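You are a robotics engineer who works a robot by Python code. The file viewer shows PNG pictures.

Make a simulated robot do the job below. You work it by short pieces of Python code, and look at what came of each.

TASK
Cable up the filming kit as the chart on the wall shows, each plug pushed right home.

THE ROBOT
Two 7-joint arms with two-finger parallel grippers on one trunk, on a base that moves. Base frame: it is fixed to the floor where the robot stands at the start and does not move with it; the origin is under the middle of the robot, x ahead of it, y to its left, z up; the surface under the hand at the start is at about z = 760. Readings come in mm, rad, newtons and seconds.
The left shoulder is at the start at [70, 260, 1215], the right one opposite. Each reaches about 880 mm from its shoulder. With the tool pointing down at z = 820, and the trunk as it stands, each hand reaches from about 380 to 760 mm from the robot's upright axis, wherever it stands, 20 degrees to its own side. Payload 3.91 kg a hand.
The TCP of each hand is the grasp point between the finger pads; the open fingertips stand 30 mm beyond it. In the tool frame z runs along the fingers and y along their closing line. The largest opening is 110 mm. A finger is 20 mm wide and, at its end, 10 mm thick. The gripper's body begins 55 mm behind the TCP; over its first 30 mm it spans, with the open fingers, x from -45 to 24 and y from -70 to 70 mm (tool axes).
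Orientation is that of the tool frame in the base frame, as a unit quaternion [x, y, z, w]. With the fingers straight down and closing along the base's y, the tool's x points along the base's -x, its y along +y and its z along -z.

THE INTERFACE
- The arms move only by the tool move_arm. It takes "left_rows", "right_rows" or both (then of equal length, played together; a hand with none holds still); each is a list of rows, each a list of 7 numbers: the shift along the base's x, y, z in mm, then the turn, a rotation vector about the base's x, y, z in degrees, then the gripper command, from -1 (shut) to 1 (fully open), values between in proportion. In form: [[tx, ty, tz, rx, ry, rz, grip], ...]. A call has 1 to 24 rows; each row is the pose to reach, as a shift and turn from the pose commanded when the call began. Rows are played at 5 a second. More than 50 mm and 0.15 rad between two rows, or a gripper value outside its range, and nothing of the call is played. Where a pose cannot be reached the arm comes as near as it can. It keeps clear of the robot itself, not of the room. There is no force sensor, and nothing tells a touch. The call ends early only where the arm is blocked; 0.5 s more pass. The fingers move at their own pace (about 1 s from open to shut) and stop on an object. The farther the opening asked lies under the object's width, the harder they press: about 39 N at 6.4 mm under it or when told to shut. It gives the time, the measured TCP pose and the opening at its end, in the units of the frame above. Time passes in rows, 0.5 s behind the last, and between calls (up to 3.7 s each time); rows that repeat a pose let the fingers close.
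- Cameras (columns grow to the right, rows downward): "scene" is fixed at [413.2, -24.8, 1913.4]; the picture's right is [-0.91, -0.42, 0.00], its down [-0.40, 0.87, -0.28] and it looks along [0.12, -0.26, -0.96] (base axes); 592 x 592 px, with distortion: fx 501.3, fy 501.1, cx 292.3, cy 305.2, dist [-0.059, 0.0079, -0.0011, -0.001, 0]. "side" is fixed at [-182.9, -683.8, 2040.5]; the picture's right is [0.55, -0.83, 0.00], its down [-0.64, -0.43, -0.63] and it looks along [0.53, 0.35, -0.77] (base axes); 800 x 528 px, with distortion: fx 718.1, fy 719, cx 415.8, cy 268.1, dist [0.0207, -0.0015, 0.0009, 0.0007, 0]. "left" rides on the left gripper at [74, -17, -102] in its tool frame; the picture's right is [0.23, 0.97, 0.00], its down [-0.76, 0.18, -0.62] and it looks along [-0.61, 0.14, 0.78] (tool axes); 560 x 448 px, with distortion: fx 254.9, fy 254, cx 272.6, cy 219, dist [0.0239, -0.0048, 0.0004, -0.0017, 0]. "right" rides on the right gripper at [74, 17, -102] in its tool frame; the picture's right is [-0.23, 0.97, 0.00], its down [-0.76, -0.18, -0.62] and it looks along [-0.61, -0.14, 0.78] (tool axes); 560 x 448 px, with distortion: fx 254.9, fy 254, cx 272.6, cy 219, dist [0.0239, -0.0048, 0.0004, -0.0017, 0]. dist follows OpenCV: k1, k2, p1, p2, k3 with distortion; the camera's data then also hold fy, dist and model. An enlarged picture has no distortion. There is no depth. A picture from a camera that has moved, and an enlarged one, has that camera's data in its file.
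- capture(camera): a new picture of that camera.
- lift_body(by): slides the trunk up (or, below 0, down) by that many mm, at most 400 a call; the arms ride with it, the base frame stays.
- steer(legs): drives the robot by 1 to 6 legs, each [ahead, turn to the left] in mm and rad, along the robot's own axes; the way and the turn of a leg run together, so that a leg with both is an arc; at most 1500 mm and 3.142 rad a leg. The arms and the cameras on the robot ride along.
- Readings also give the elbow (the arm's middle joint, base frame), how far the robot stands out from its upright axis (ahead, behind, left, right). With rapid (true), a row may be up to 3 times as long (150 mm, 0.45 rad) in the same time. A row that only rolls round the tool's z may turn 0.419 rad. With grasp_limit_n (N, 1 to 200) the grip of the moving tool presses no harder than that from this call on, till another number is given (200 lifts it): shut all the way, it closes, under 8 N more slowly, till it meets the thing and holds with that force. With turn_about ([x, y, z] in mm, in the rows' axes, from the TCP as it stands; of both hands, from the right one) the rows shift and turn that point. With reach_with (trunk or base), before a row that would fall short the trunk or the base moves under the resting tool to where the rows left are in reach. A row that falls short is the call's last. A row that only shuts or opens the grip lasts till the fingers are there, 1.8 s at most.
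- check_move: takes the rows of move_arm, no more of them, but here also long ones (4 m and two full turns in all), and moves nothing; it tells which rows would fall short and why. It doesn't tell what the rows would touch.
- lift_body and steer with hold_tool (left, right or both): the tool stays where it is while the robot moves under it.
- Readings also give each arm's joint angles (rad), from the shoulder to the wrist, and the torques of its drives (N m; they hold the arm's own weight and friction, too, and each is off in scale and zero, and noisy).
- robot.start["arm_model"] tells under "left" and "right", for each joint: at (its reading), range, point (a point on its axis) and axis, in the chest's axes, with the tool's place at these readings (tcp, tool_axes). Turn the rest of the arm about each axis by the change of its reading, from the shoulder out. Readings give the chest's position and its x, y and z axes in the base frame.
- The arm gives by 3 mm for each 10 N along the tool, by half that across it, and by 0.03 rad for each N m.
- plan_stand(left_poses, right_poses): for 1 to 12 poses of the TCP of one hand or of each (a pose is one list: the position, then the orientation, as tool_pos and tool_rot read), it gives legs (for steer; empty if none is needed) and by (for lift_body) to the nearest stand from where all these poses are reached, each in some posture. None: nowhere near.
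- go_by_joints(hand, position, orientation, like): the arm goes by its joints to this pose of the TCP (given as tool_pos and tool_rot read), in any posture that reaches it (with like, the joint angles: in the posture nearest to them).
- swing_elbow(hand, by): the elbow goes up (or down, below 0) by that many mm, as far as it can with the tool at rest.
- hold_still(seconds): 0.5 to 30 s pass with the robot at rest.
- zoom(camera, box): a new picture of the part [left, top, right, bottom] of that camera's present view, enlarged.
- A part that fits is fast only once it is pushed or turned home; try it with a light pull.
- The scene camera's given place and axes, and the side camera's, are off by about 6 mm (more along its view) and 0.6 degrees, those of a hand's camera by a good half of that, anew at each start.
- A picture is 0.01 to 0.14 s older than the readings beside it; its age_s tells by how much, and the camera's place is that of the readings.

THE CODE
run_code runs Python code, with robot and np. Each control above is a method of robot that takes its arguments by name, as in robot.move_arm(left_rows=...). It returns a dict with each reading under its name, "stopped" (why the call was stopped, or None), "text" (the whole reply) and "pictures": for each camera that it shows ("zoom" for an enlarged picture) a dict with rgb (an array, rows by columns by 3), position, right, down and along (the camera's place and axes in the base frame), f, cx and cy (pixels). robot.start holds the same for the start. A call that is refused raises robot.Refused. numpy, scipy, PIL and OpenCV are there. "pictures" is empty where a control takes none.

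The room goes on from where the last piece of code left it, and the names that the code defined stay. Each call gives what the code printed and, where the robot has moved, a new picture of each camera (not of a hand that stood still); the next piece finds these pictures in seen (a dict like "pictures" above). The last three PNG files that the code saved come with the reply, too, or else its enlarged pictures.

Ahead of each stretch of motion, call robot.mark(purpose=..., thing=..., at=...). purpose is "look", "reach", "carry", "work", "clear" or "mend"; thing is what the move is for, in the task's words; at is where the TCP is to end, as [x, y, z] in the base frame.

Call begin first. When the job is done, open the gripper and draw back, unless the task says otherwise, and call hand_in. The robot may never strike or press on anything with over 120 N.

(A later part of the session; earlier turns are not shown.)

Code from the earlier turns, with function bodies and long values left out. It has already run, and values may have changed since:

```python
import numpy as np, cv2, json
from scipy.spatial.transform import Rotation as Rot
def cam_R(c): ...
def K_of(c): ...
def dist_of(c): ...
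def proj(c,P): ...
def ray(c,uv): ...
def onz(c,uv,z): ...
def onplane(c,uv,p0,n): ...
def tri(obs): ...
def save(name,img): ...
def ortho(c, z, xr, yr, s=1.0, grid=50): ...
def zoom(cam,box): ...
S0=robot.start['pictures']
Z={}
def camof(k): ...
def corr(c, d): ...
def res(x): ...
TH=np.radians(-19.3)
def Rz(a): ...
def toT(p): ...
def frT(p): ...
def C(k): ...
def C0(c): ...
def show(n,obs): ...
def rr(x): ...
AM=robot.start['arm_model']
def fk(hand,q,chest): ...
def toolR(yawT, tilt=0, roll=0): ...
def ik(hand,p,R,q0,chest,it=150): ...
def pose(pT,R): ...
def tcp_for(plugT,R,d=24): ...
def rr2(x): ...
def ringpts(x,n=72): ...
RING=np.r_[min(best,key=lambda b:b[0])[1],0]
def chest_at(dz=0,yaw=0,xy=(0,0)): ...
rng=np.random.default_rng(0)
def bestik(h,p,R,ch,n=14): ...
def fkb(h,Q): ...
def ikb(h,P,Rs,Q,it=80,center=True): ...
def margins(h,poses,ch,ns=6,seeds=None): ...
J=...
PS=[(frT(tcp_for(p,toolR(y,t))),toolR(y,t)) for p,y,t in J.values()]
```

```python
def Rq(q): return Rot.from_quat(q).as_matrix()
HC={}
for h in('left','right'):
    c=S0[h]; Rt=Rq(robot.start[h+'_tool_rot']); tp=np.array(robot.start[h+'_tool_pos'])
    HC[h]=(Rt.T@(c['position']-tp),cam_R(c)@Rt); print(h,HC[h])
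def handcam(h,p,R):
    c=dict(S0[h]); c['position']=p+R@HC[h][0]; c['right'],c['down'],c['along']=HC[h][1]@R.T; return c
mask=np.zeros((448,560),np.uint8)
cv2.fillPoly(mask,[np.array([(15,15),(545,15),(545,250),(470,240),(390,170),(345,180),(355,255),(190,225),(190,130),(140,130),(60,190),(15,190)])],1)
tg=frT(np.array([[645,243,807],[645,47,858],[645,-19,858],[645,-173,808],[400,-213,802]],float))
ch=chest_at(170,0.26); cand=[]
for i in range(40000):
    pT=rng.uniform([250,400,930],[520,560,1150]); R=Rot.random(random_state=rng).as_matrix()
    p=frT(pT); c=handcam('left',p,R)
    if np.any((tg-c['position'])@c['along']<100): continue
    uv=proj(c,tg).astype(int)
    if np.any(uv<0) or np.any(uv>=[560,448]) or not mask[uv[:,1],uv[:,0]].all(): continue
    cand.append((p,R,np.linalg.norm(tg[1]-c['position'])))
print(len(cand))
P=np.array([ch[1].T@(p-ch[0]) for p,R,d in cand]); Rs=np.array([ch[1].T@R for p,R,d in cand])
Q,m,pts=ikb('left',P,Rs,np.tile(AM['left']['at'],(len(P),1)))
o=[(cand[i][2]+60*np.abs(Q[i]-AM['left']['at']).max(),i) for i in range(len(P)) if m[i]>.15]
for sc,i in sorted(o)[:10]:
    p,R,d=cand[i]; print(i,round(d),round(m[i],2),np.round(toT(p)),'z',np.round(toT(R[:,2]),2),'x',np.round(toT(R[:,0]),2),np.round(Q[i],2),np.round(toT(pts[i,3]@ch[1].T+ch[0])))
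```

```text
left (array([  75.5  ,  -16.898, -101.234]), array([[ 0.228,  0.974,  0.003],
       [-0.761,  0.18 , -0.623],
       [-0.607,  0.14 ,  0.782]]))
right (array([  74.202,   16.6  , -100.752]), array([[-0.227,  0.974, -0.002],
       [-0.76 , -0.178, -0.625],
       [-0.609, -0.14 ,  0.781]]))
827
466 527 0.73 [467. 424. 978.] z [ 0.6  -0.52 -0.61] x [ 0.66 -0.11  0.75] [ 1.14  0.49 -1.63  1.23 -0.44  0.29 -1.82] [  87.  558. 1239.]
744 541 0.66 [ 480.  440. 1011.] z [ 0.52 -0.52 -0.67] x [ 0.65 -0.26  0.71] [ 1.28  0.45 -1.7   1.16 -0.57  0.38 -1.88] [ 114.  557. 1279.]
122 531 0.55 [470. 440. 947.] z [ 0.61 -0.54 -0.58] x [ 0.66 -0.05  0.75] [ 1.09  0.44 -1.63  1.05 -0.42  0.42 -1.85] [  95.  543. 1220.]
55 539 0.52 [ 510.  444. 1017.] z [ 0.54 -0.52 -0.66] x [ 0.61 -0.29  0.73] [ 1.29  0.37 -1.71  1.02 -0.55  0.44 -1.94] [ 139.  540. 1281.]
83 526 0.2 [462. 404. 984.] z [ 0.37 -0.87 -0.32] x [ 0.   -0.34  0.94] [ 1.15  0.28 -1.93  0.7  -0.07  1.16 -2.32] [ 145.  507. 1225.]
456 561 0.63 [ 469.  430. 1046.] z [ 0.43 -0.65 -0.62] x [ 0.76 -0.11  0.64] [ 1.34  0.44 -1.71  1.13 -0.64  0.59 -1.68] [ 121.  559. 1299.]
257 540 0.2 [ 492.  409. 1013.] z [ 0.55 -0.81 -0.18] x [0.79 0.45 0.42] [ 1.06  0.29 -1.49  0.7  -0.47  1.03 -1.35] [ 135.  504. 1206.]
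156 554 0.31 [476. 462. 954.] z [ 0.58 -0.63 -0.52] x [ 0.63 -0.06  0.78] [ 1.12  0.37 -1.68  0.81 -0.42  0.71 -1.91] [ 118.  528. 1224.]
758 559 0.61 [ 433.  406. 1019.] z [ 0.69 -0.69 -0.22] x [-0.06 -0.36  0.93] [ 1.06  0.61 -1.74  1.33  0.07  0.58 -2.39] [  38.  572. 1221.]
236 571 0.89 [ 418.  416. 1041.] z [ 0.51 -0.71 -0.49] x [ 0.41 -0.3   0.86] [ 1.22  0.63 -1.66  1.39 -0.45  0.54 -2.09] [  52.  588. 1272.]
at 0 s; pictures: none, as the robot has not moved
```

```python
from scipy.spatial.transform import Slerp
CMD={}; GRIP={'left':1.,'right':1.}; LAST={}
def upd(r):
    global LAST
    LAST=r
    if r.get('stopped'): print('STOPPED:',r['stopped'])
    return r
def meas(h='right',r=None):
    r=r or LAST; return np.array(r[h+'_tool_pos'],float),Rq(r[h+'_tool_rot'])
def sync(hs=('left','right')):
    for h in hs: CMD[h]=meas(h)
def g_of(w): return float(np.clip(w/55-1,-1,1))
def path(h,wps,step=40,rstep=.13,n=None,ease=True):
    # wps: (pT, R, grip or None); pT = TCP in table frame
    P=[CMD[h][0]]+[frT(w[0]) for w in wps]; Rs=[CMD[h][1]]+[w[1] for w in wps]; G=[GRIP[h]]
    for w in wps: G.append(G[-1] if len(w)<3 or w[2] is None else w[2])
    L=[max(np.linalg.norm(P[i+1]-P[i])/step,Rot.from_matrix(Rs[i+1]@Rs[i].T).magnitude()/rstep,1e-3) for i in range(len(wps))]
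    S=np.r_[0,np.cumsum(L)]; T=S[-1]
    if n is None: n=int(np.ceil(T+(1.0 if ease and T>1.5 else 0)-1e-6))
    if ease and n>=3:
        w=np.ones(n); w[0]=w[-1]=.5; s=np.cumsum(w)/w.sum()*T
    else: s=np.arange(1,n+1)/n*T
    s=np.minimum(s,T); sl=Slerp(S,Rot.from_matrix(np.array(Rs)))
    return [(np.array([np.interp(t,S,np.array(P)[:,k]) for k in range(3)]),sl(t).as_matrix(),float(np.interp(t,S,G))) for t in s]
def rows_of(h,pp):
    p0,R0=CMD[h]
    return [[*map(float,p-p0),*map(float,np.degrees(Rot.from_matrix(R@R0.T).as_rotvec())),float(g)] for p,R,g in pp]
def play(**kw):
    opts={k:kw.pop(k) for k in list(kw) if k not in('left','right')}
    n=len(next(iter(kw.values())))
    for i in range(0,n,24):
        r=upd(robot.move_arm(**{h+'_rows':rows_of(h,pp[i:i+24]) for h,pp in kw.items()},**opts))
        for h,pp in kw.items():
            p,R,g=pp[i:i+24][-1]; CMD[h]=(p,R); GRIP[h]=g
        if r['stopped']: print(r['text']); break
    for h in kw: state(h)
    return r
def go(wps,h='right',**k):
    o={a:k.pop(a) for a in list(k) if a in('grasp_limit_n',)}
    return play(**{h:path(h,wps,**k)},**o)
def chk(wps,h='right',**k):
    pp=path(h,wps,**k); print(len(pp),robot.check_move(**{h+'_rows':rows_of(h,pp[:24] if len(pp)<=24 else pp[len(pp)%2^1::2])})['text'])
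def state(h='right'):
    p,R=meas(h)
    print(h,'t',LAST['time_s'],'T',np.round(toT(p),1),'err',np.round(toT(p-CMD[h][0]),1),np.round(np.degrees(toT(Rot.from_matrix(R@CMD[h][1].T).as_rotvec())),2),'w',LAST[h+'_gripper_width'],'q',np.round(LAST[h+'_joint angles'],2),'elb',np.round(toT(LAST[h+'_elbow'])),'tq',LAST[h+'_joint torques'])
def mark(purpose,thing,pT): robot.mark(purpose=purpose,thing=thing,at=[float(v) for v in frT(pT)])
mark('reach','battery handle',[535,-258,912])
r=upd(robot.steer(legs=[[0,0.26]])); print(r['text'])
r=upd(robot.lift_body(by=170)); print(r['text']); sync(); state('left'); state('right')
chk([([520,-258,1050],toolR(90),g_of(50)),([535,-258,912],toolR(90))])
zl=np.array([.6,-.52,-.61]); zl/=np.linalg.norm(zl); xl=np.array([.66,-.11,.75]); xl-=zl*(xl@zl); xl/=np.linalg.norm(xl)
RPARK=Rz(TH)@np.array([xl,np.cross(zl,xl),zl]).T
chk([([460,455,975],RPARK)],h='left')
```

```text
time_s: 1.7
left_tool_pos: [315.4, 28.8, 1100.6]
left_tool_rot: [-0.132, 0.991, 0.0, 0.0]
left_gripper_width: 109.9
left_joint angles: [2.21, -0.147, -1.623, 2.054, -1.119, 0.482, -2.416]
left_joint torques: [15.8, 6.6, 6.62, -3.21, 0.05, -0.07, 0.06]
left_elbow: [308.3, 265.3, 1435.8]
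right_tool_pos: [511.9, -399.0, 1192.2]
right_tool_rot: [-0.131, 0.991, 0.0, 0.0]
right_gripper_width: 109.8
right_joint angles: [-0.15, 2.327, 0.182, 1.862, -1.292, 0.702, 2.096]
right_joint torques: [11.17, 14.91, 4.38, -4.06, 0.06, 0.09, 0.07]
right_elbow: [272.6, -478.8, 1469.2]
trunk travel left (down, up): [-725.0, 215.0]
robot x, y, heading: [2.6, -0.2, 0.264]
stands out: [451.0, 284.0, 325.0, 612.0]
chest position: [-0.3, 1.4, 1214.9]
chest axes: [[0.9657, 0.2598, -0.0004], [-0.2598, 0.9657, -0.0003], [0.0003, 0.0004, 1.0]]
time_s: 4.4
left_tool_pos: [317.1, 27.9, 1269.6]
left_tool_rot: [-0.132, 0.991, 0.001, 0.0]
left_gripper_width: 109.9
left_joint angles: [2.21, -0.147, -1.621, 2.053, -1.121, 0.483, -2.416]
left_joint torques: [15.85, 7.14, 6.8, -4.04, -0.07, 0.06, 0.03]
left_elbow: [310.1, 262.0, 1603.6]
right_tool_pos: [511.8, -400.1, 1362.0]
right_tool_rot: [-0.131, 0.991, 0.001, 0.0]
right_gripper_width: 109.8
right_joint angles: [-0.15, 2.328, 0.183, 1.861, -1.293, 0.703, 2.094]
right_joint torques: [12.09, 15.41, 4.37, -4.37, -0.02, 0.21, 0.02]
right_elbow: [271.8, -476.4, 1639.0]
trunk travel left (down, up): [-895.0, 45.0]
robot x, y, heading: [2.6, -0.2, 0.262]
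stands out: [452.0, 284.0, 324.0, 613.0]
chest position: [0.7, -1.6, 1384.3]
chest axes: [[0.9657, 0.2596, -0.0005], [-0.2596, 0.9657, 0.0006], [0.0007, -0.0005, 1.0]]
left t 4.4 T [ 290.1  131.1 1269.6] err [0. 0. 0.] [0. 0. 0.] w 109.9 q [ 2.21 -0.15 -1.62  2.05 -1.12  0.48 -2.42] elb [ 206.  350. 1604.] tq [15.85, 7.14, 6.8, -4.04, -0.07, 0.06, 0.03]
right t 4.4 T [ 615.3 -208.5 1362. ] err [0. 0. 0.] [0. 0. 0.] w 109.8 q [-0.15  2.33  0.18  1.86 -1.29  0.7   2.09] elb [ 414. -360. 1639.] tq [12.09, 15.41, 4.37, -4.37, -0.02, 0.21, 0.02]
13 right hand would fall short: row 12, 13 (row 12: joint 1 at its end (1 is at the shoulder); short by 13.0 mm and 0.0 rad; another posture of the arm reaches the last pose; with reach_with the robot looks for a place from which the rows are in reach)
19 every row is in reach
at 4 s; pictures: scene, right, left, side
```

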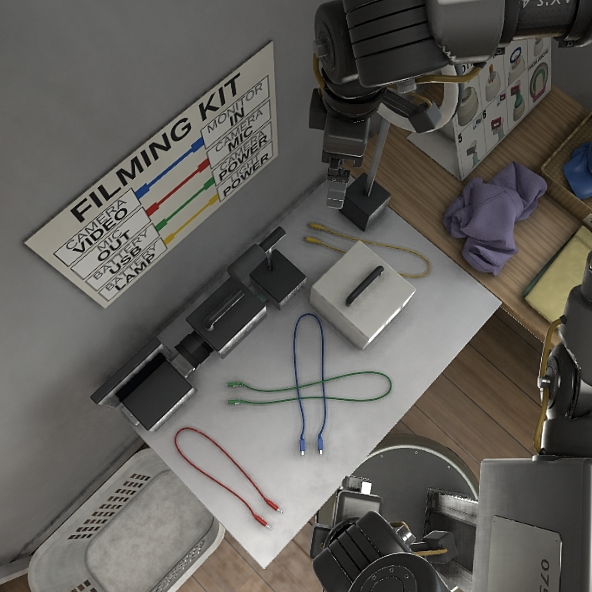

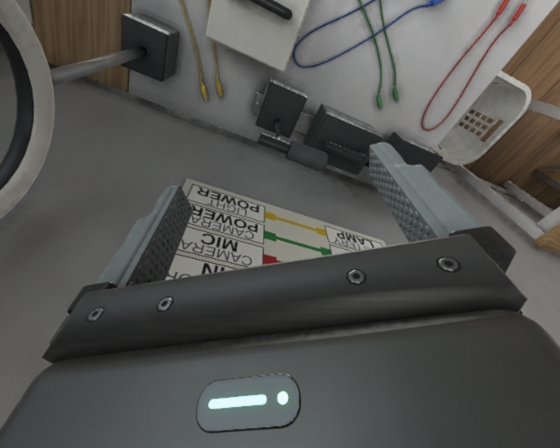

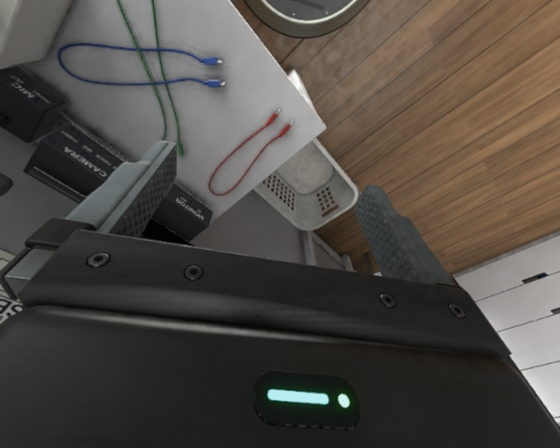

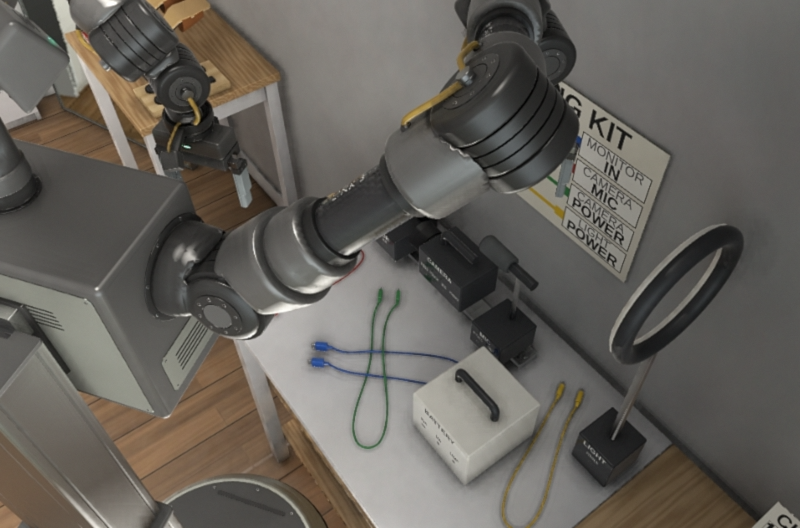

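```python
Z['side_cam']=zoom('side',[400,225,533,313])
Z['side_bat2']=zoom('side',[400,380,533,488])
Z['side_mic']=zoom('side',[440,285,573,373])
def chest():
    return np.array(LAST['chest position'],float),np.array(LAST['chest axes'],float).T
def segd(P,a,b):
    t=np.clip((P-a)@(b-a)/((b-a)@(b-a)),0,1); return np.linalg.norm(P-a-t[:,None]*(b-a),axis=1).min()
RP=np.vstack([ringpts(RING),frT(np.array([[692,-453,z] for z in range(850,1140,15)],float))])
def ringclear(q,h='right',ch=None):
    tp,Rt,pts,axs=fk(h,q,ch or chest())
    segs=[(pts[1],pts[3],65),(pts[3],pts[4],60),(pts[4],pts[5],58),(pts[5],tp-Rt[:,2]*90,50),(tp-Rt[:,2]*80+Rt[:,1]*50,tp-Rt[:,2]*80-Rt[:,1]*50,35),(tp-Rt[:,2]*110,tp-Rt[:,2]*110+Rt[:,0]*80,25),(tp-Rt[:,2]*60,tp+Rt[:,2]*20,30)]
    return np.round([segd(RP,a,b)-r-15 for a,b,r in segs]),tp,pts
pT=[515,-258,1040]; R=toolR(90)
m,Q,pts=margins('right',[(frT(pT),R)],chest(),seeds=[np.array([1.48,1.28,-2.0,2.01,-1.11,-0.23,1.16])]); print(m,Q)
q0=np.array(LAST['right_joint angles']); q1=Q[0]
for t in np.linspace(0,1,9):
    c,tp,pts=ringclear(q0+t*(q1-q0)); print(c,np.round(toT(tp)),np.round(toT(pts[3])))
```

```text
[0.167] [[ 1.412  1.563 -1.756  2.249 -1.299 -0.215  1.257]]
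[291. 280. 236. 195. 165. 204. 193.] [ 616. -210. 1363.] [ 416. -361. 1641.]
[279. 232. 166. 119.  88. 139. 120.] [ 610. -281. 1333.] [ 392. -412. 1616.]
[264. 175. 104.  60.  28.  85.  69.] [ 594. -332. 1288.] [ 374. -454. 1581.]
[244. 122.  56.  25.  -3.  49.  42.] [ 575. -358. 1234.] [ 365. -485. 1538.]
[219.  81.  29.  21.  -4.  39.  43.] [ 556. -360. 1178.] [ 366. -503. 1492.]
[189.  59.  31.  37.  19.  51.  69.] [ 539. -344. 1127.] [ 376. -509. 1449.]
[155.  56.  56.  64.  62.  70. 109.] [ 527. -317. 1086.] [ 394. -504. 1413.]
[120.  60.  87.  99. 110.  89. 150.] [ 518. -286. 1057.] [ 418. -491. 1387.]
[ 86.  60. 119. 135. 155. 106. 183.] [ 515. -258. 1040.] [ 445. -470. 1373.]
at 4 s; pictures: 059_zoom.png, 060_zoom.png, 061_zoom.png
```

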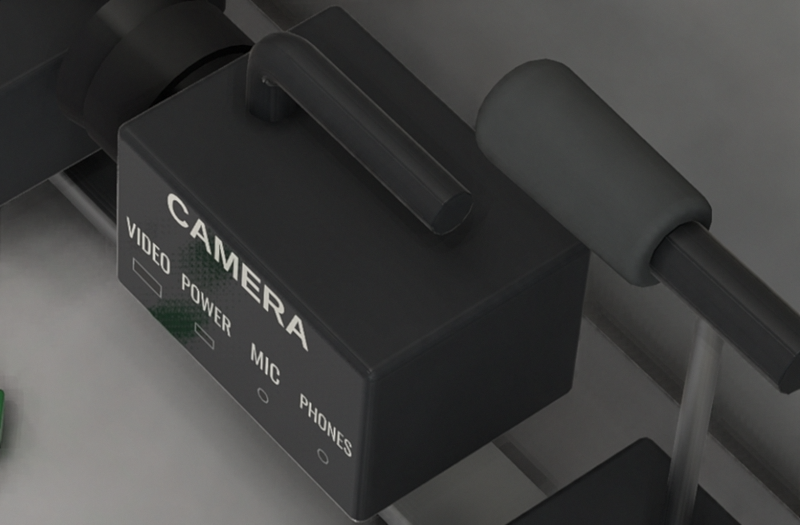

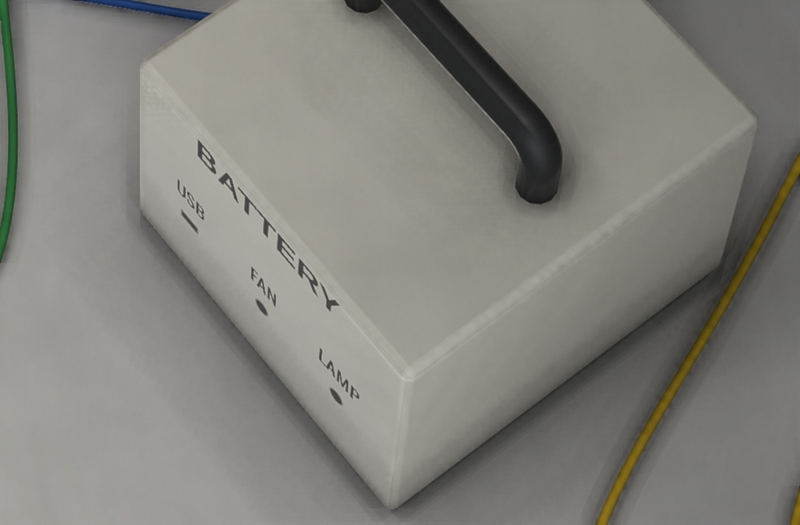

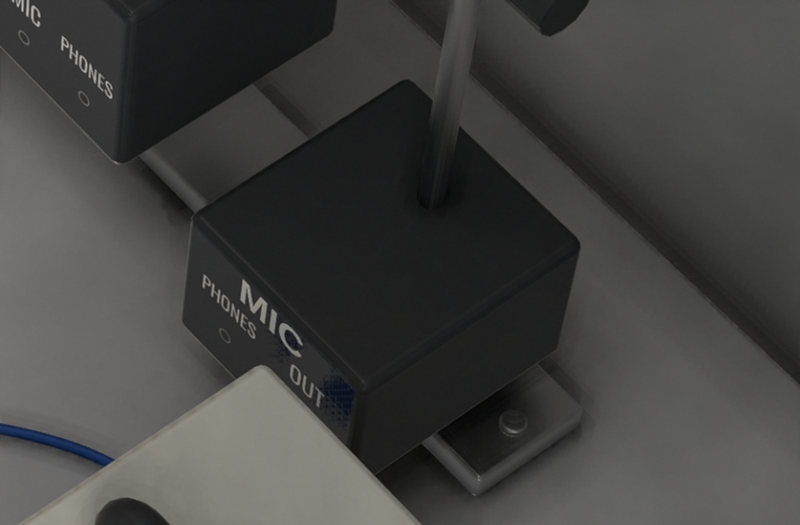

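```python
wr=[([495,-250,1090],toolR(90),g_of(50))]; wl=[([460,455,975],RPARK)]
n=max(len(path('right',wr)),len(path('left',wl)))
pl=path('left',wl,n=n); pr=path('right',wr,n=n)
print(robot.check_move(left_rows=rows_of('left',pl),right_rows=rows_of('right',pr))['text'])
mark('reach','battery handle',wr[0][0])
play(left=pl,right=pr)
pT=[525,-258,1010]; R=toolR(90)
m,Q,pts=margins('right',[(frT(pT),R)],chest(),seeds=[np.array([1.48,1.28,-2.0,2.01,-1.11,-0.23,1.16])]); print(m,Q)
q0=np.array(LAST['right_joint angles']); q1=Q[0]
for t in np.linspace(0,1,7):
    c,tp,pts=ringclear(q0+t*(q1-q0)); print(c,np.round(toT(tp)),np.round(toT(pts[3])))
```

```text
every row is in reach
left t 9.3 T [460.2 455.6 974.9] err [ 0.2  0.6 -0.1] [ 0.14 -0.02  0.21] w 109.9 q [ 1.14  0.52 -1.6   1.17 -0.49  0.35 -1.87] elb [  77.  561. 1239.] tq [23.97, 2.56, 8.62, 2.01, 1.25, 0.49, 0.04]
right t 9.3 T [ 495.1 -250.  1091. ] err [ 0.1 -0.   1. ] [0.16 0.03 0.08] w 50.1 q [-0.17  1.8  -0.21  2.4  -1.14 -0.12  1.4 ] elb [ 446. -454. 1457.] tq [7.06, 16.95, 4.15, 0.17, 0.04, 0.06, 0.03]
[0.28] [[ 1.359  1.527 -1.817  2.155 -1.186 -0.254  1.178]]
[126. 105. 143. 151. 157. 111. 183.] [ 495. -249. 1092.] [ 449. -456. 1457.]
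[129.  94. 125. 134. 140. 103. 172.] [ 498. -264. 1079.] [ 435. -471. 1441.]
[126.  82. 112. 125. 135. 103. 170.] [ 500. -271. 1063.] [ 427. -480. 1421.]
[118.  71. 104. 122. 138. 107. 175.] [ 501. -271. 1046.] [ 426. -483. 1400.]
[105.  63. 102. 124. 147. 112. 182.] [ 505. -266. 1030.] [ 431. -480. 1383.]
[ 90.  55. 105. 130. 156. 115. 189.] [ 513. -261. 1018.] [ 441. -472. 1371.]
[ 75.  50. 112. 135. 162. 113. 191.] [ 525. -258. 1010.] [ 453. -461. 1367.]
at 9 s; pictures: scene, right, left, side
```

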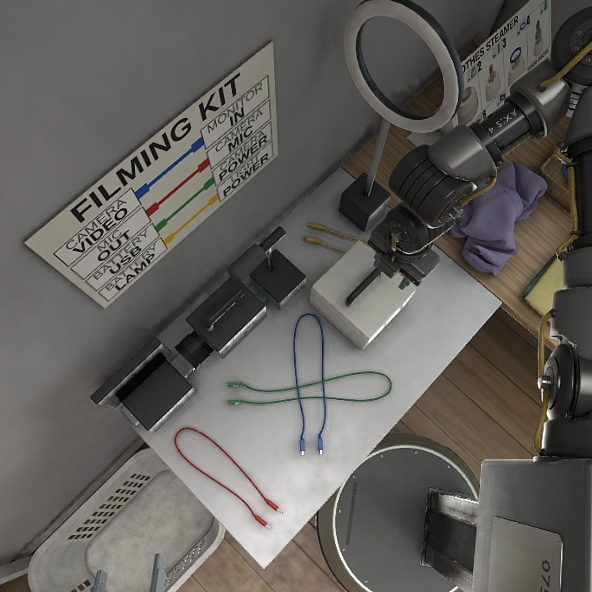

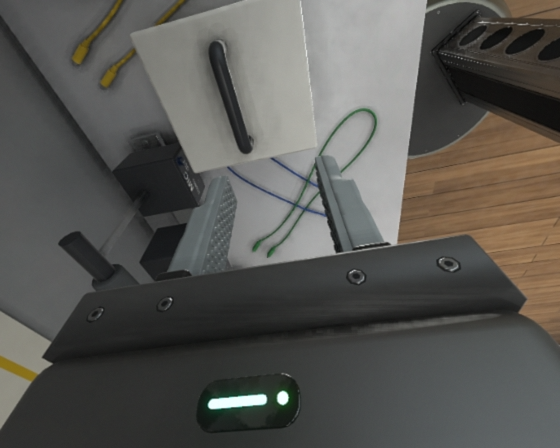

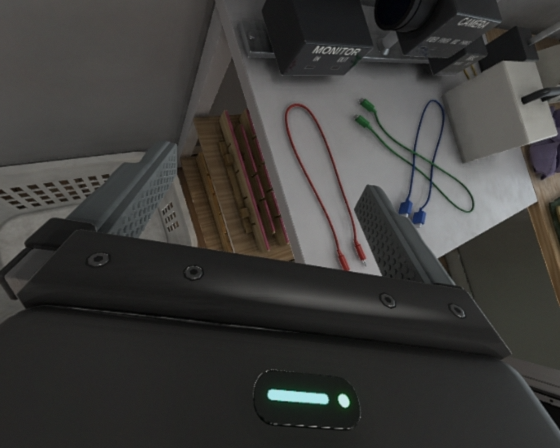

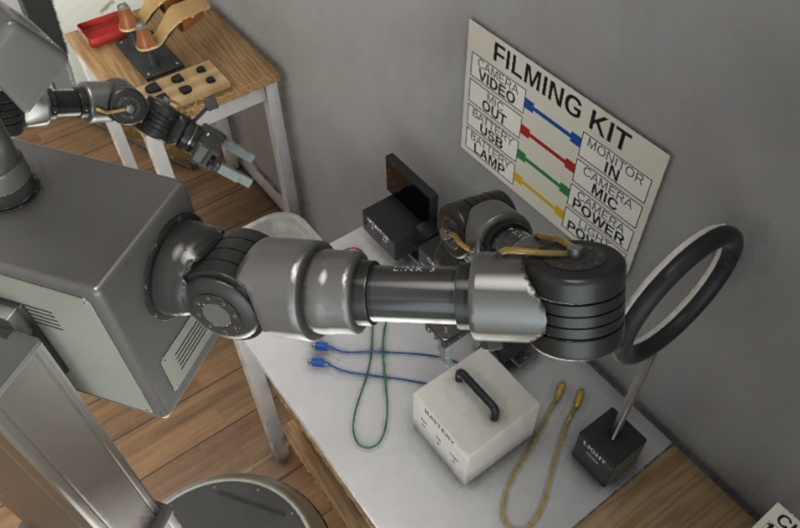

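```python
Z['l_mon1']=zoom('left',[285,15,378,90])
Z['l_cam1']=zoom('left',[415,5,508,80])
Z['l_blue1']=zoom('left',[340,175,452,275])
```

```text
at 9 s; pictures: 065_zoom.png, 066_zoom.png, 067_zoom.png
```

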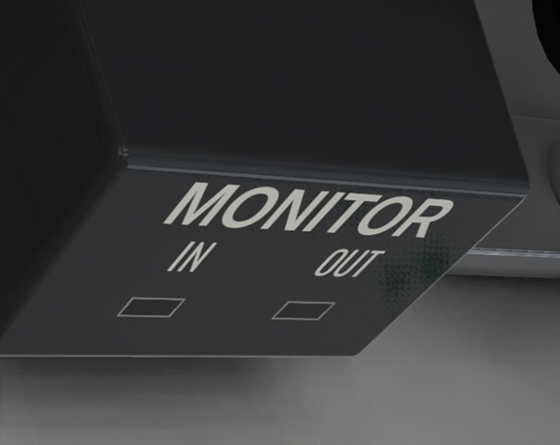

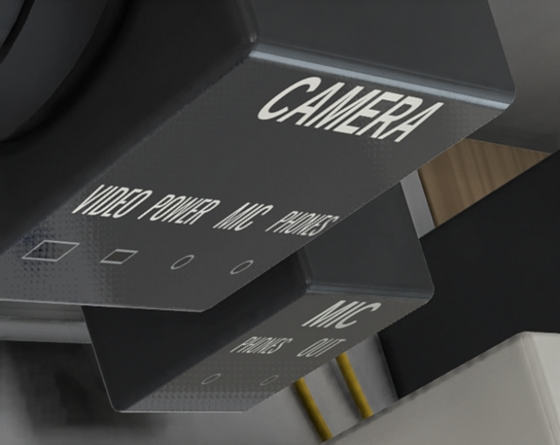

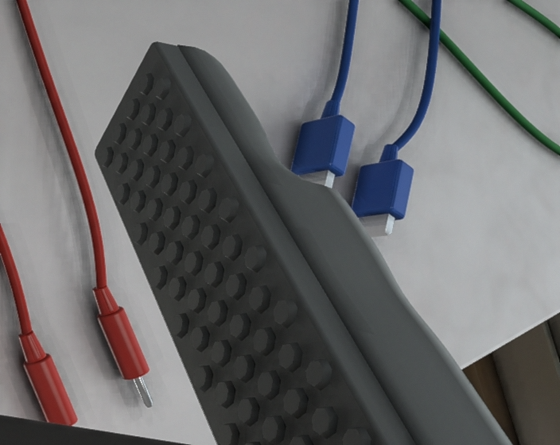

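```python
Z['r_yel1']=zoom('right',[55,20,148,95])
Z['r_green1']=zoom('right',[225,195,318,270])
Z['r_han1']=zoom('right',[125,0,340,180])
for pT in([535,-258,912],[493,-258,912]):
    R=toolR(90); ch=chest(); n=60
    Q0=np.array([1.4,1.3,-1.9,2.0,-1.1,-.2,1.2])+rng.normal(0,.5,(n,7))
    Q,m,pts=ikb('right',np.tile(ch[1].T@(frT(pT)-ch[0]),(n,1)),np.tile(ch[1].T@R,(n,1,1)),Q0,center=False)
    L=sorted([(np.round(toT(ringclear(q)[2][3])).tolist(),round(float(a),2),ringclear(q)[0].min()) for q,a in zip(Q,m) if a>0],key=lambda x:x[0][2])
    for l in L[::max(1,len(L)//8)]: print(l)
```

```text
([447.0, -449.0, 1284.0], 0.37, np.float64(38.0))
([470.0, -437.0, 1317.0], 0.54, np.float64(31.0))
([476.0, -433.0, 1325.0], 0.58, np.float64(29.0))
([480.0, -430.0, 1330.0], 0.6, np.float64(29.0))
([484.0, -427.0, 1334.0], 0.59, np.float64(28.0))
([488.0, -423.0, 1339.0], 0.47, np.float64(28.0))
([493.0, -418.0, 1346.0], 0.32, np.float64(28.0))
([497.0, -414.0, 1351.0], 0.22, np.float64(29.0))
([507.0, -403.0, 1362.0], 0.02, np.float64(31.0))
([454.0, -451.0, 1310.0], 0.48, np.float64(45.0))
([466.0, -443.0, 1324.0], 0.48, np.float64(40.0))
([469.0, -441.0, 1328.0], 0.48, np.float64(39.0))
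([473.0, -438.0, 1332.0], 0.47, np.float64(38.0))
([479.0, -433.0, 1339.0], 0.44, np.float64(36.0))
([483.0, -429.0, 1343.0], 0.33, np.float64(36.0))
([488.0, -424.0, 1348.0], 0.2, np.float64(35.0))
([490.0, -422.0, 1350.0], 0.17, np.float64(35.0))
([497.0, -415.0, 1357.0], 0.02, np.float64(35.0))
at 9 s; pictures: 068_zoom.png, 069_zoom.png, 070_zoom.png
```

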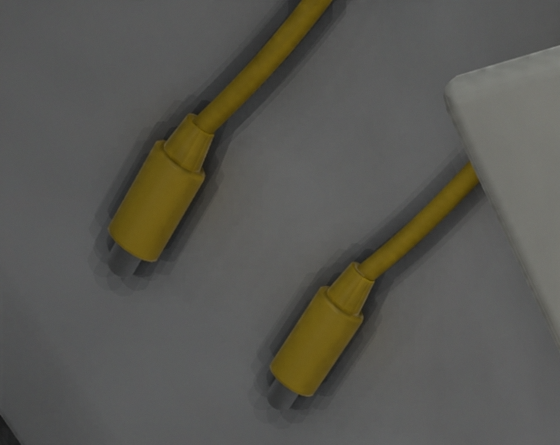

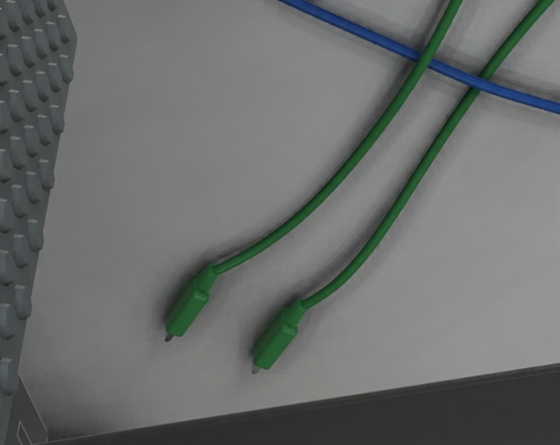

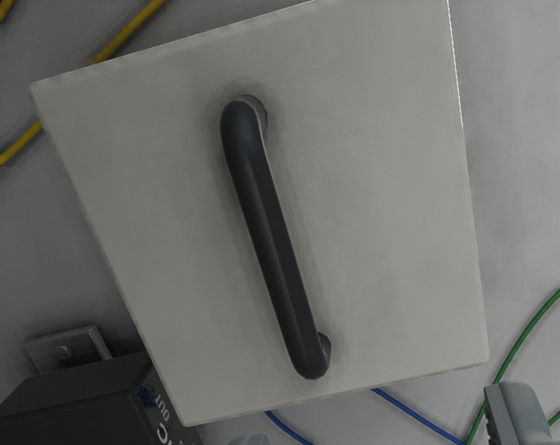

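```python
for uv in[(430,30),(480,85)]: print(np.round(toT(onplane(C('side_bat2'),uv,frT([535.7,0,0]),frT([1,0,0]))),1))
for uv in[(255,180),(290,305)]: print(np.round(toT(onz(C('r_han1'),uv,902)),1))
for uv in[(250,240),(291,240)]: print(np.round(toT(onz(C('r_han1'),uv,902)),1))
RH=toolR(90,0,-10); print(toT(RH[:,2]))
pT=toT(frT([535.5,-258,912])-RH[:,2]*85)
m,Q,pts=margins('right',[(frT(pT),RH)],chest(),seeds=[np.array([1.48,1.28,-2.0,2.01,-1.11,-0.23,1.16])]); print(m,Q)
def byjoints(pT,R,like,h='right'):
    po=pose(pT,R); r=upd(robot.go_by_joints(hand=h,position=po[:3],orientation=po[3:],like=[float(v) for v in like])); CMD[h]=(frT(pT),R); state(h); return r
mark('reach','battery handle',pT)
byjoints(pT,RH,Q[0])
Z['r_han2']=zoom('right',[130,0,380,200])
Z['side_han2']=zoom('side',[400,320,560,426])
```

```text
[ 535.7 -245.   902.1]
[ 535.7 -273.4  901.5]
[ 535.9 -288.7  902. ]
[ 537.4 -238.1  902. ]
[ 545.6 -267.9  902. ]
[ 528.6 -264.1  902. ]
[ 0.174  0.    -0.985]
[0.269] [[ 1.182  1.553 -1.763  2.245 -1.029 -0.517  1.175]]
right t 12.2 T [ 521.  -258.4  997. ] err [ 0.3 -0.4  1.3] [-0.21  0.17 -0.08] w 50.1 q [ 0.66  1.55 -1.23  2.24 -1.05 -0.52  1.18] elb [ 445. -470. 1365.] tq [6.64, 14.79, 4.24, 1.67, 0.24, -0.03, 0.04]
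at 12 s; pictures: scene, right, side, 072_zoom.png, 073_zoom.png
```

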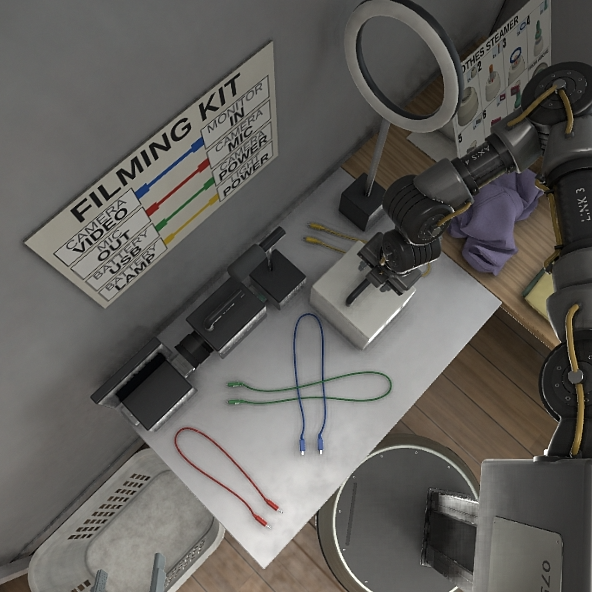

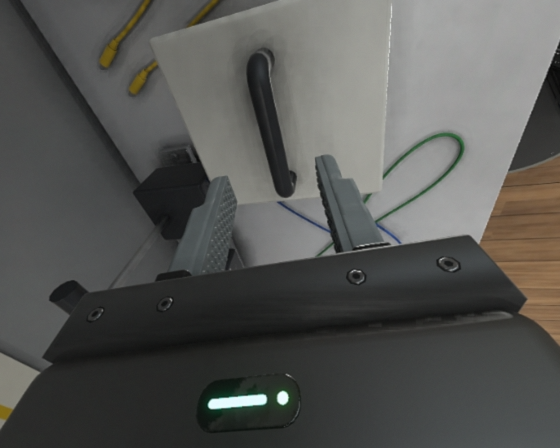

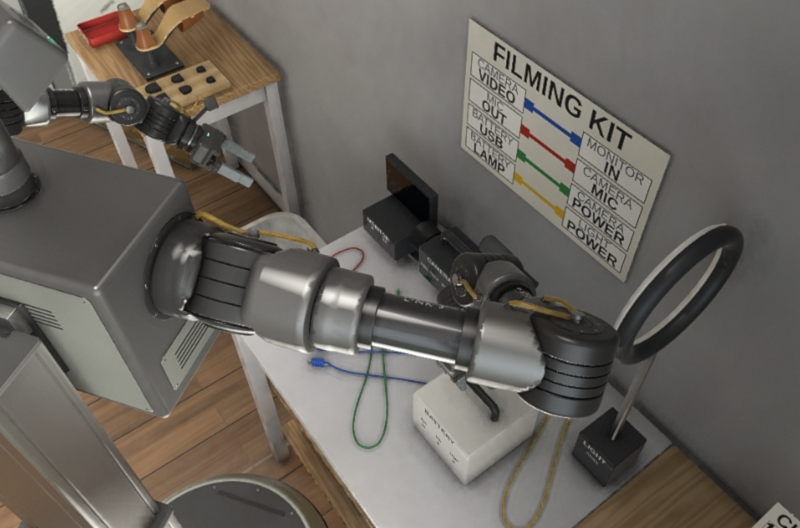

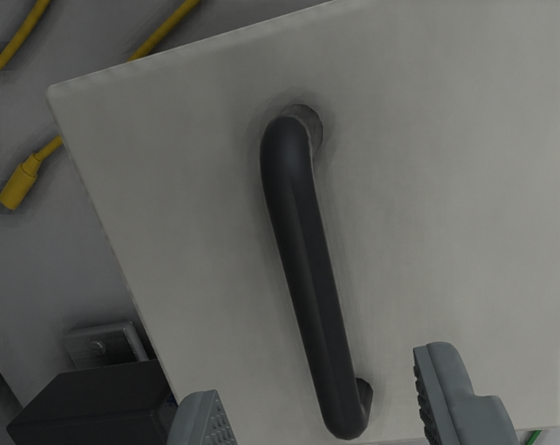

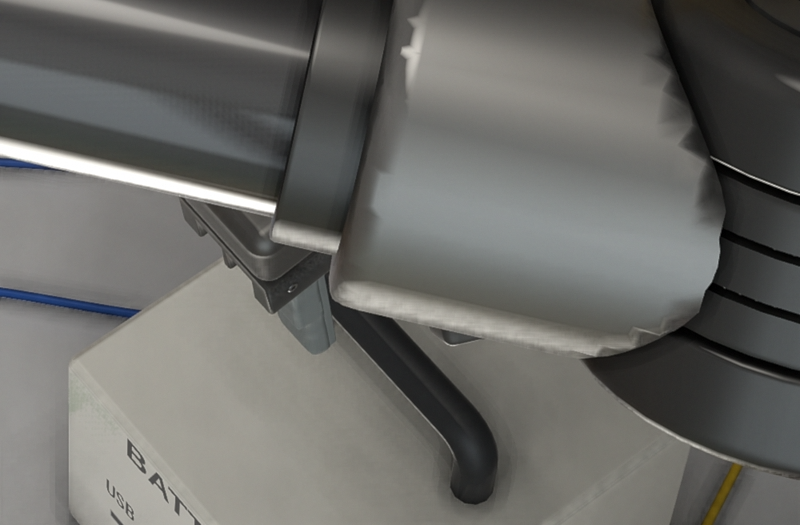

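```python
show('batTBR',[('r_han1',(33,88)),('r_han2',(50,91)),('r_yellow',(276,68)),('side_bat2',(755,122))])
print(np.round(toT(onz(C('r_han2'),(299,260),902)),1))
pH=toT(frT([536,-258,902])-RH[:,2]*15)
mark('reach','battery handle',pH)
go([(pH,RH,g_of(40))])
Z['r_han3']=zoom('right',[130,20,420,280])
if not LAST['stopped']: go([(pH,RH,-1)],n=1)
```

```text
batTBR [ 619.3 -337.   873.9] [array([-1.6, -0.2]), array([0.5, 2. ]), array([ 0.5, -4.4]), array([ 1.7, -0.2])]
[ 540.1 -275.6  902. ]
right t 13.4 T [ 533.4 -258.   918. ] err [0.1 0.  1.2] [ 0.22 -0.   -0.05] w 39.9 q [ 0.53  1.43 -1.3   2.02 -0.79 -0.57  0.98] elb [ 452. -453. 1317.] tq [7.38, 16.41, 3.99, 2.29, 0.3, -0.13, 0.07]
right t 14.1 T [ 534.8 -257.   917.3] err [1.4 1.  0.5] [ 0.33 -0.07 -0.13] w 15.7 q [ 0.53  1.43 -1.3   2.02 -0.79 -0.57  0.98] elb [ 452. -453. 1317.] tq [6.72, 14.68, 3.19, 2.71, -0.04, 0.55, -0.02]
at 14 s; pictures: scene, right, side, 076_zoom.png
```

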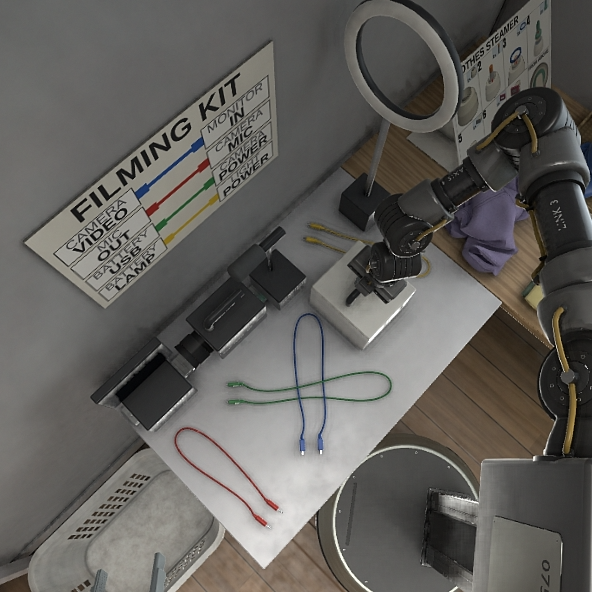

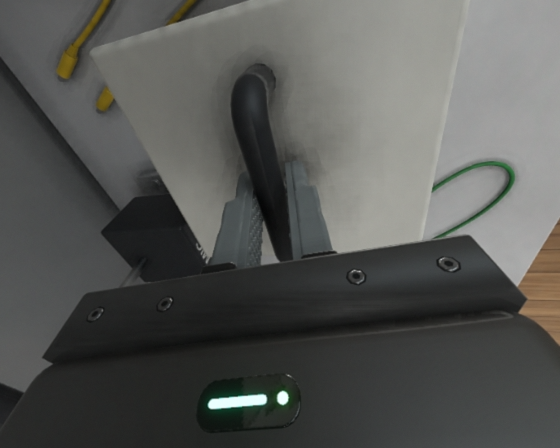

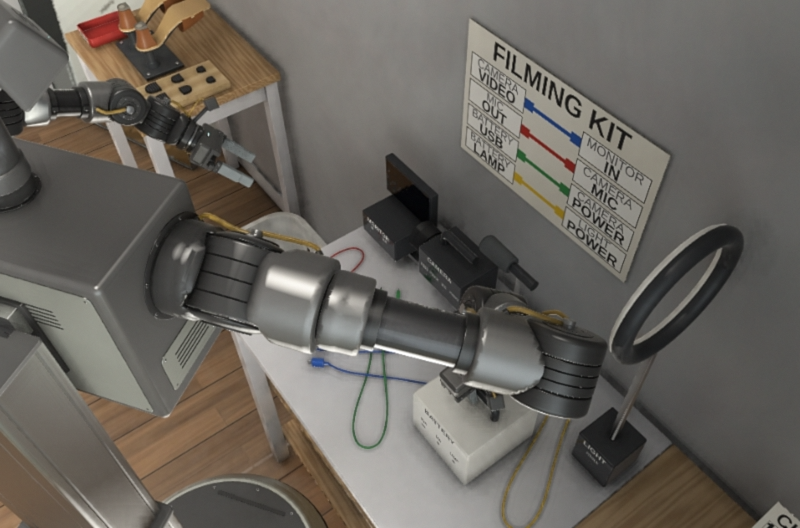

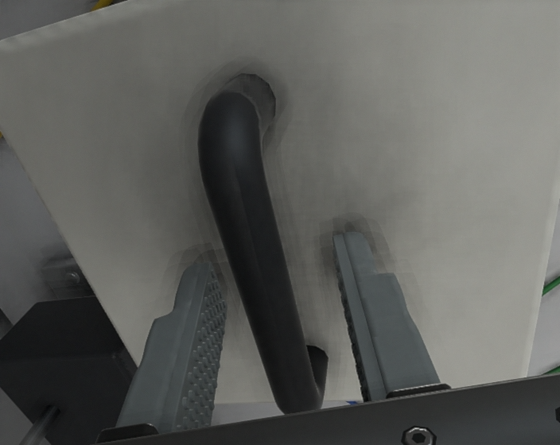

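```python
dB=np.array([-39,-9,0.])
mark('carry','battery',pH+dB)
go([(pH+[0,0,14],RH,-1),(pH+dB+[0,0,14],RH,-1),(pH+dB+[0,0,0],RH,-1)],step=9)
```

```text
STOPPED: stopped in row 9 (right hand): the arm was blocked; the commanded pose is now the measured one
time_s: 17.0
left_tool_pos: [582.1, 278.3, 974.2]
left_tool_rot: [0.843, -0.305, 0.338, 0.285]
left_gripper_width: 109.9
left_joint angles: [1.141, 0.517, -1.618, 1.171, -0.473, 0.356, -1.866]
left_joint torques: [23.89, 2.03, 8.12, 2.14, 1.19, 0.35, 0.0]
left_elbow: [260.2, 506.7, 1238.9]
right_tool_pos: [398.5, -419.9, 945.5]
right_tool_rot: [-0.569, 0.811, -0.106, 0.083]
right_gripper_width: 0.4
right_joint angles: [0.478, 1.52, -1.306, 2.18, -0.682, -0.7, 0.981]
right_joint torques: [5.29, 15.5, 2.6, 1.8, 0.25, -0.07, 0.02]
right_elbow: [262.2, -586.4, 1347.1]
right joints allow a turn about the tool's z of: [1.92, -3.84]
trunk travel left (down, up): [-896.0, 44.0]
robot x, y, heading: [2.4, -0.2, 0.262]
stands out: [701.0, 284.0, 492.0, 707.0]
chest position: [-0.3, -1.3, 1383.9]
chest axes: [[0.9659, 0.259, 0.0008], [-0.259, 0.9659, 0.0002], [-0.0007, -0.0004, 1.0]]
stopped in row 9 (right hand): the arm was blocked; the commanded pose is now the measured one
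right t 17.0 T [ 514.9 -264.6  945.5] err [20.5  2.4 28.7] [ 0.78 -5.46 -0.52] w 0.4 q [ 0.48  1.52 -1.31  2.18 -0.68 -0.7   0.98] elb [ 441. -467. 1347.] tq [5.29, 15.5, 2.6, 1.8, 0.25, -0.07, 0.02]
at 17 s; pictures: scene, right, side
```

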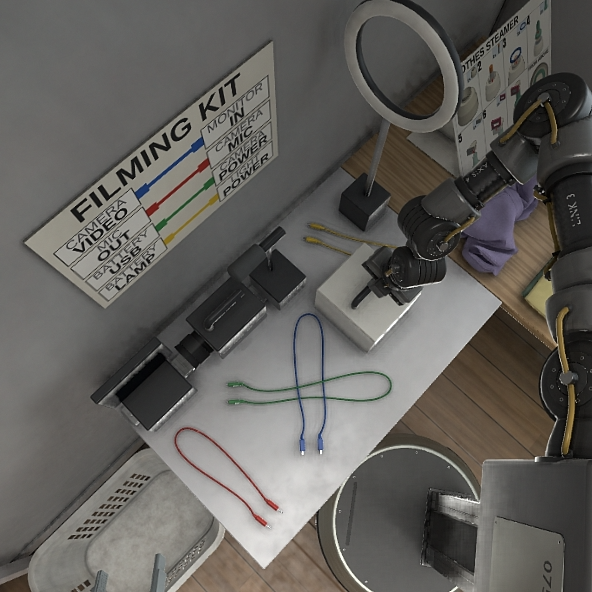

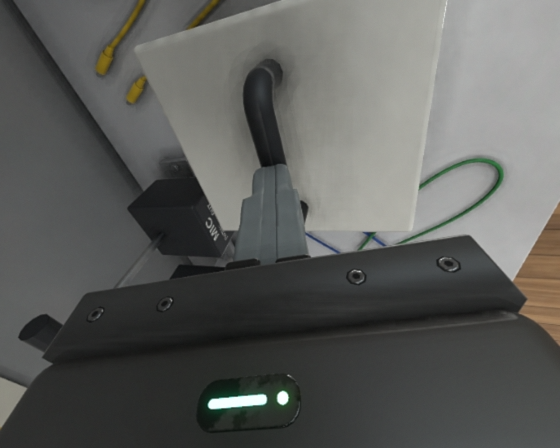

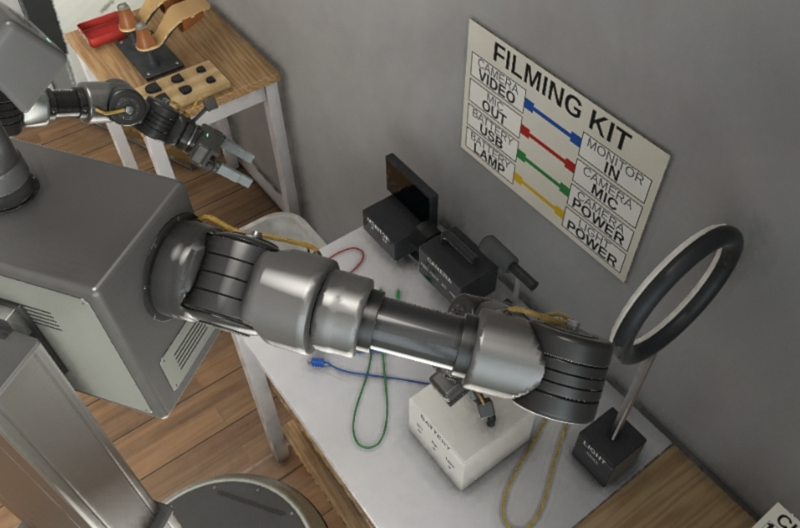

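```python
sync(['right']); GRIP['right']=-1
Z['sc_bat3']=zoom('scene',[303,236,425,358])
Z['side_bat3']=zoom('side',[400,380,533,495])
Z['r_han4']=zoom('right',[110,0,460,280])
```

```text
at 17 s; pictures: 081_zoom.png, 082_zoom.png, 083_zoom.png
```

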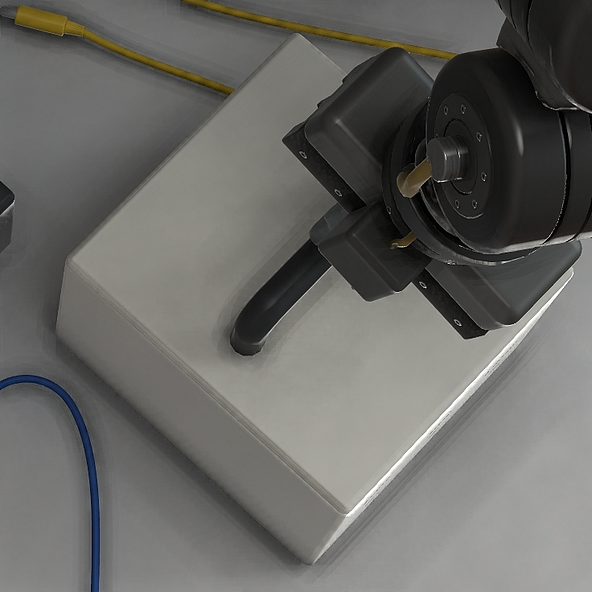

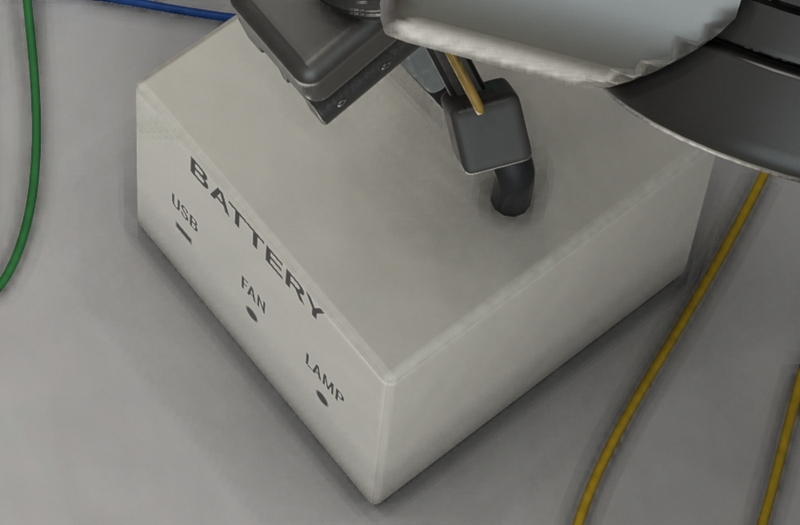

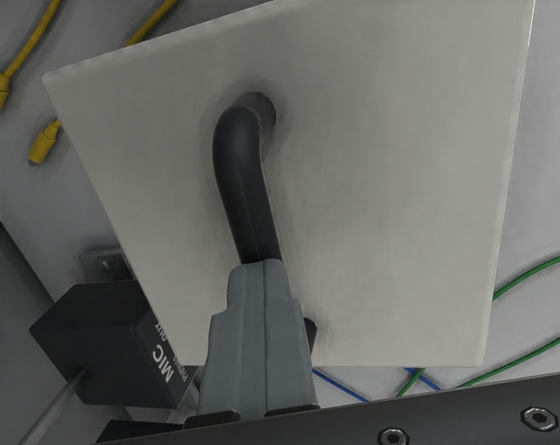

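```python
for n,uv in[('TBL',(68,262)),('TBR',(297,35)),('TFL',(347,513))]: print(n,np.round(toT(onz(C('sc_bat3'),uv,875)),1))
for n,uv in[('TFL',(139,88)),('TFR',(390,378))]: print(n,np.round(toT(onz(C('side_bat3'),uv,874)),1))
for n,uv in[('TBR',(45,79))]: print(n,np.round(toT(onz(C('r_han4'),uv,874)),1))
for n,uv in[('USB',(184,234)),('FAN',(252,313)),('LAMP',(322,397))]: print(n,np.round(toT(onz(C('side_bat3'),uv,802)),1))
```

```text
TBL [ 606.8 -182.9  875. ]
TBR [ 606.4 -339.8  875. ]
TFL [ 438.  -183.1  875. ]
TFL [ 438.4 -184.8  874. ]
TFR [ 439.7 -339.4  874. ]
TBR [ 607.5 -341.7  874. ]
USB [ 436.4 -217.5  802. ]
FAN [ 437.  -261.7  802. ]
LAMP [ 437.  -306.6  802. ]
at 17 s; pictures: none, as the robot has not moved
```

```python
def family(pT,R,ch=None,n=40,seed=None,k=4):
    ch=ch or chest()
    Q0=np.array(seed if seed is not None else [1.0,1.0,-1.6,1.7,-1.0,-.3,1.8])+rng.normal(0,.45,(n,7))
    Q,m,pts=ikb('right',np.tile(ch[1].T@(frT(pT)-ch[0]),(n,1)),np.tile(ch[1].T@R,(n,1,1)),Q0,center=False)
    L=sorted([(np.round(toT(ringclear(q,ch=ch)[2][3])).tolist(),round(float(a),2),float(ringclear(q,ch=ch)[0].min()),np.round(q,2).tolist()) for q,a in zip(Q,m) if a>0],key=lambda x:x[0][2])
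    for l in [L[int(i)] for i in np.unique(np.linspace(0,len(L)-1,k).round())] if L else ['none']: print('   ',l)
for nm,R,p in[('yaw90 lead10',toolR(90,0,10),[630,-262,855]),('yaw90 vert',toolR(90,0,0),[628,-262,855]),('yaw90 lead8 tilt-15',toolR(90,-15,8),[630,-255,855]),('yaw0 -6',toolR(0,-6),[628,-262,855]),('mic',toolR(0,3),[630,-173,832])]:
    print(nm,np.round(toT(R[:,2]),2)); family(p,R)
```

```text
yaw90 lead10 [-0.17 -0.   -0.98]
    ([488.0, -362.0, 1212.0], 0.14, 47.0, [0.55, 1.03, -0.85, 1.09, -1.33, -0.23, 0.46])
    ([511.0, -358.0, 1253.0], 0.36, 34.0, [0.83, 1.1, -1.42, 1.18, -1.11, 0.0, 0.63])
    ([519.0, -354.0, 1267.0], 0.45, 32.0, [0.95, 1.1, -1.65, 1.21, -1.02, 0.07, 0.7])
    ([550.0, -317.0, 1315.0], 0.12, 56.0, [1.36, 1.02, -2.45, 1.3, -0.61, 0.27, 0.99])
yaw90 vert [ 0.  0. -1.]
    ([479.0, -397.0, 1242.0], 0.43, 30.0, [0.54, 1.16, -1.07, 1.38, -1.04, -0.25, 0.64])
    ([502.0, -385.0, 1276.0], 0.61, 22.0, [0.88, 1.19, -1.6, 1.42, -0.86, -0.14, 0.77])
    ([512.0, -378.0, 1289.0], 0.68, 21.0, [1.02, 1.19, -1.83, 1.43, -0.78, -0.1, 0.83])
    ([536.0, -350.0, 1319.0], 0.21, 33.0, [1.33, 1.11, -2.36, 1.46, -0.57, -0.01, 0.98])
yaw90 lead8 tilt-15 [-0.13 -0.26 -0.96]
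    ([506.0, -325.0, 1207.0], 0.03, 67.0, [0.68, 0.95, -1.02, 1.11, -1.43, -0.45, 0.64])
    ([529.0, -317.0, 1246.0], 0.22, 60.0, [0.94, 0.99, -1.55, 1.19, -1.25, -0.21, 0.78])
    ([538.0, -309.0, 1262.0], 0.31, 63.0, [1.05, 0.98, -1.78, 1.22, -1.16, -0.12, 0.85])
    ([565.0, -267.0, 1308.0], 0.11, 101.0, [1.36, 0.88, -2.46, 1.31, -0.82, 0.11, 1.1])
yaw0 -6 [-0.1  -0.   -0.99]
    ([472.0, -378.0, 1206.0], 0.17, 45.0, [0.43, 1.05, -0.7, 1.2, -1.3, -0.32, 2.05])
    ([504.0, -373.0, 1260.0], 0.44, 27.0, [0.81, 1.14, -1.43, 1.29, -1.03, -0.06, 2.26])
    ([516.0, -366.0, 1278.0], 0.55, 26.0, [0.98, 1.14, -1.73, 1.31, -0.92, 0.01, 2.34])
    ([537.0, -343.0, 1308.0], 0.32, 36.0, [1.27, 1.09, -2.24, 1.36, -0.69, 0.12, 2.5])
mic [ 0.05  0.   -1.  ]
    ([459.0, -342.0, 1156.0], 0.23, 99.0, [0.37, 0.88, -0.57, 1.31, -1.24, -0.62, 2.12])
    ([504.0, -341.0, 1218.0], 0.48, 54.0, [0.71, 1.01, -1.27, 1.38, -0.99, -0.36, 2.36])
    ([524.0, -329.0, 1248.0], 0.52, 51.0, [0.93, 1.02, -1.66, 1.41, -0.85, -0.26, 2.49])
    ([550.0, -298.0, 1285.0], 0.34, 72.0, [1.22, 0.96, -2.18, 1.44, -0.63, -0.14, 2.67])
at 17 s; pictures: none, as the robot has not moved
```

```python
RB=toolR(90,-3,6)
w=[([535,-263,960],toolR(90,0,-10),-1),([622,-261,940],toolR(90,-3,2),-1),([629,-261,915],RB,-1),([628,-261,846],RB,-1)]
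chk(w)
mark('mend','battery',[628,-261,846])
go(w,step=32)
print(ringclear(np.array(LAST['right_joint angles']))[0])
```

```text
7 every row is in reach
right t 19.2 T [ 628.5 -261.9  843.9] err [ 0.5 -0.9 -2.1] [ 0.19  0.35 -0.05] w 0.4 q [ 0.68  1.09 -1.2   1.22 -1.13 -0.18  0.61] elb [ 497. -366. 1235.] tq [13.63, 15.45, 4.17, 0.88, -0.09, 0.02, 0.08]
[ 38.  41. 120. 137. 144.  87. 156.]
at 19 s; pictures: scene, right, side
```

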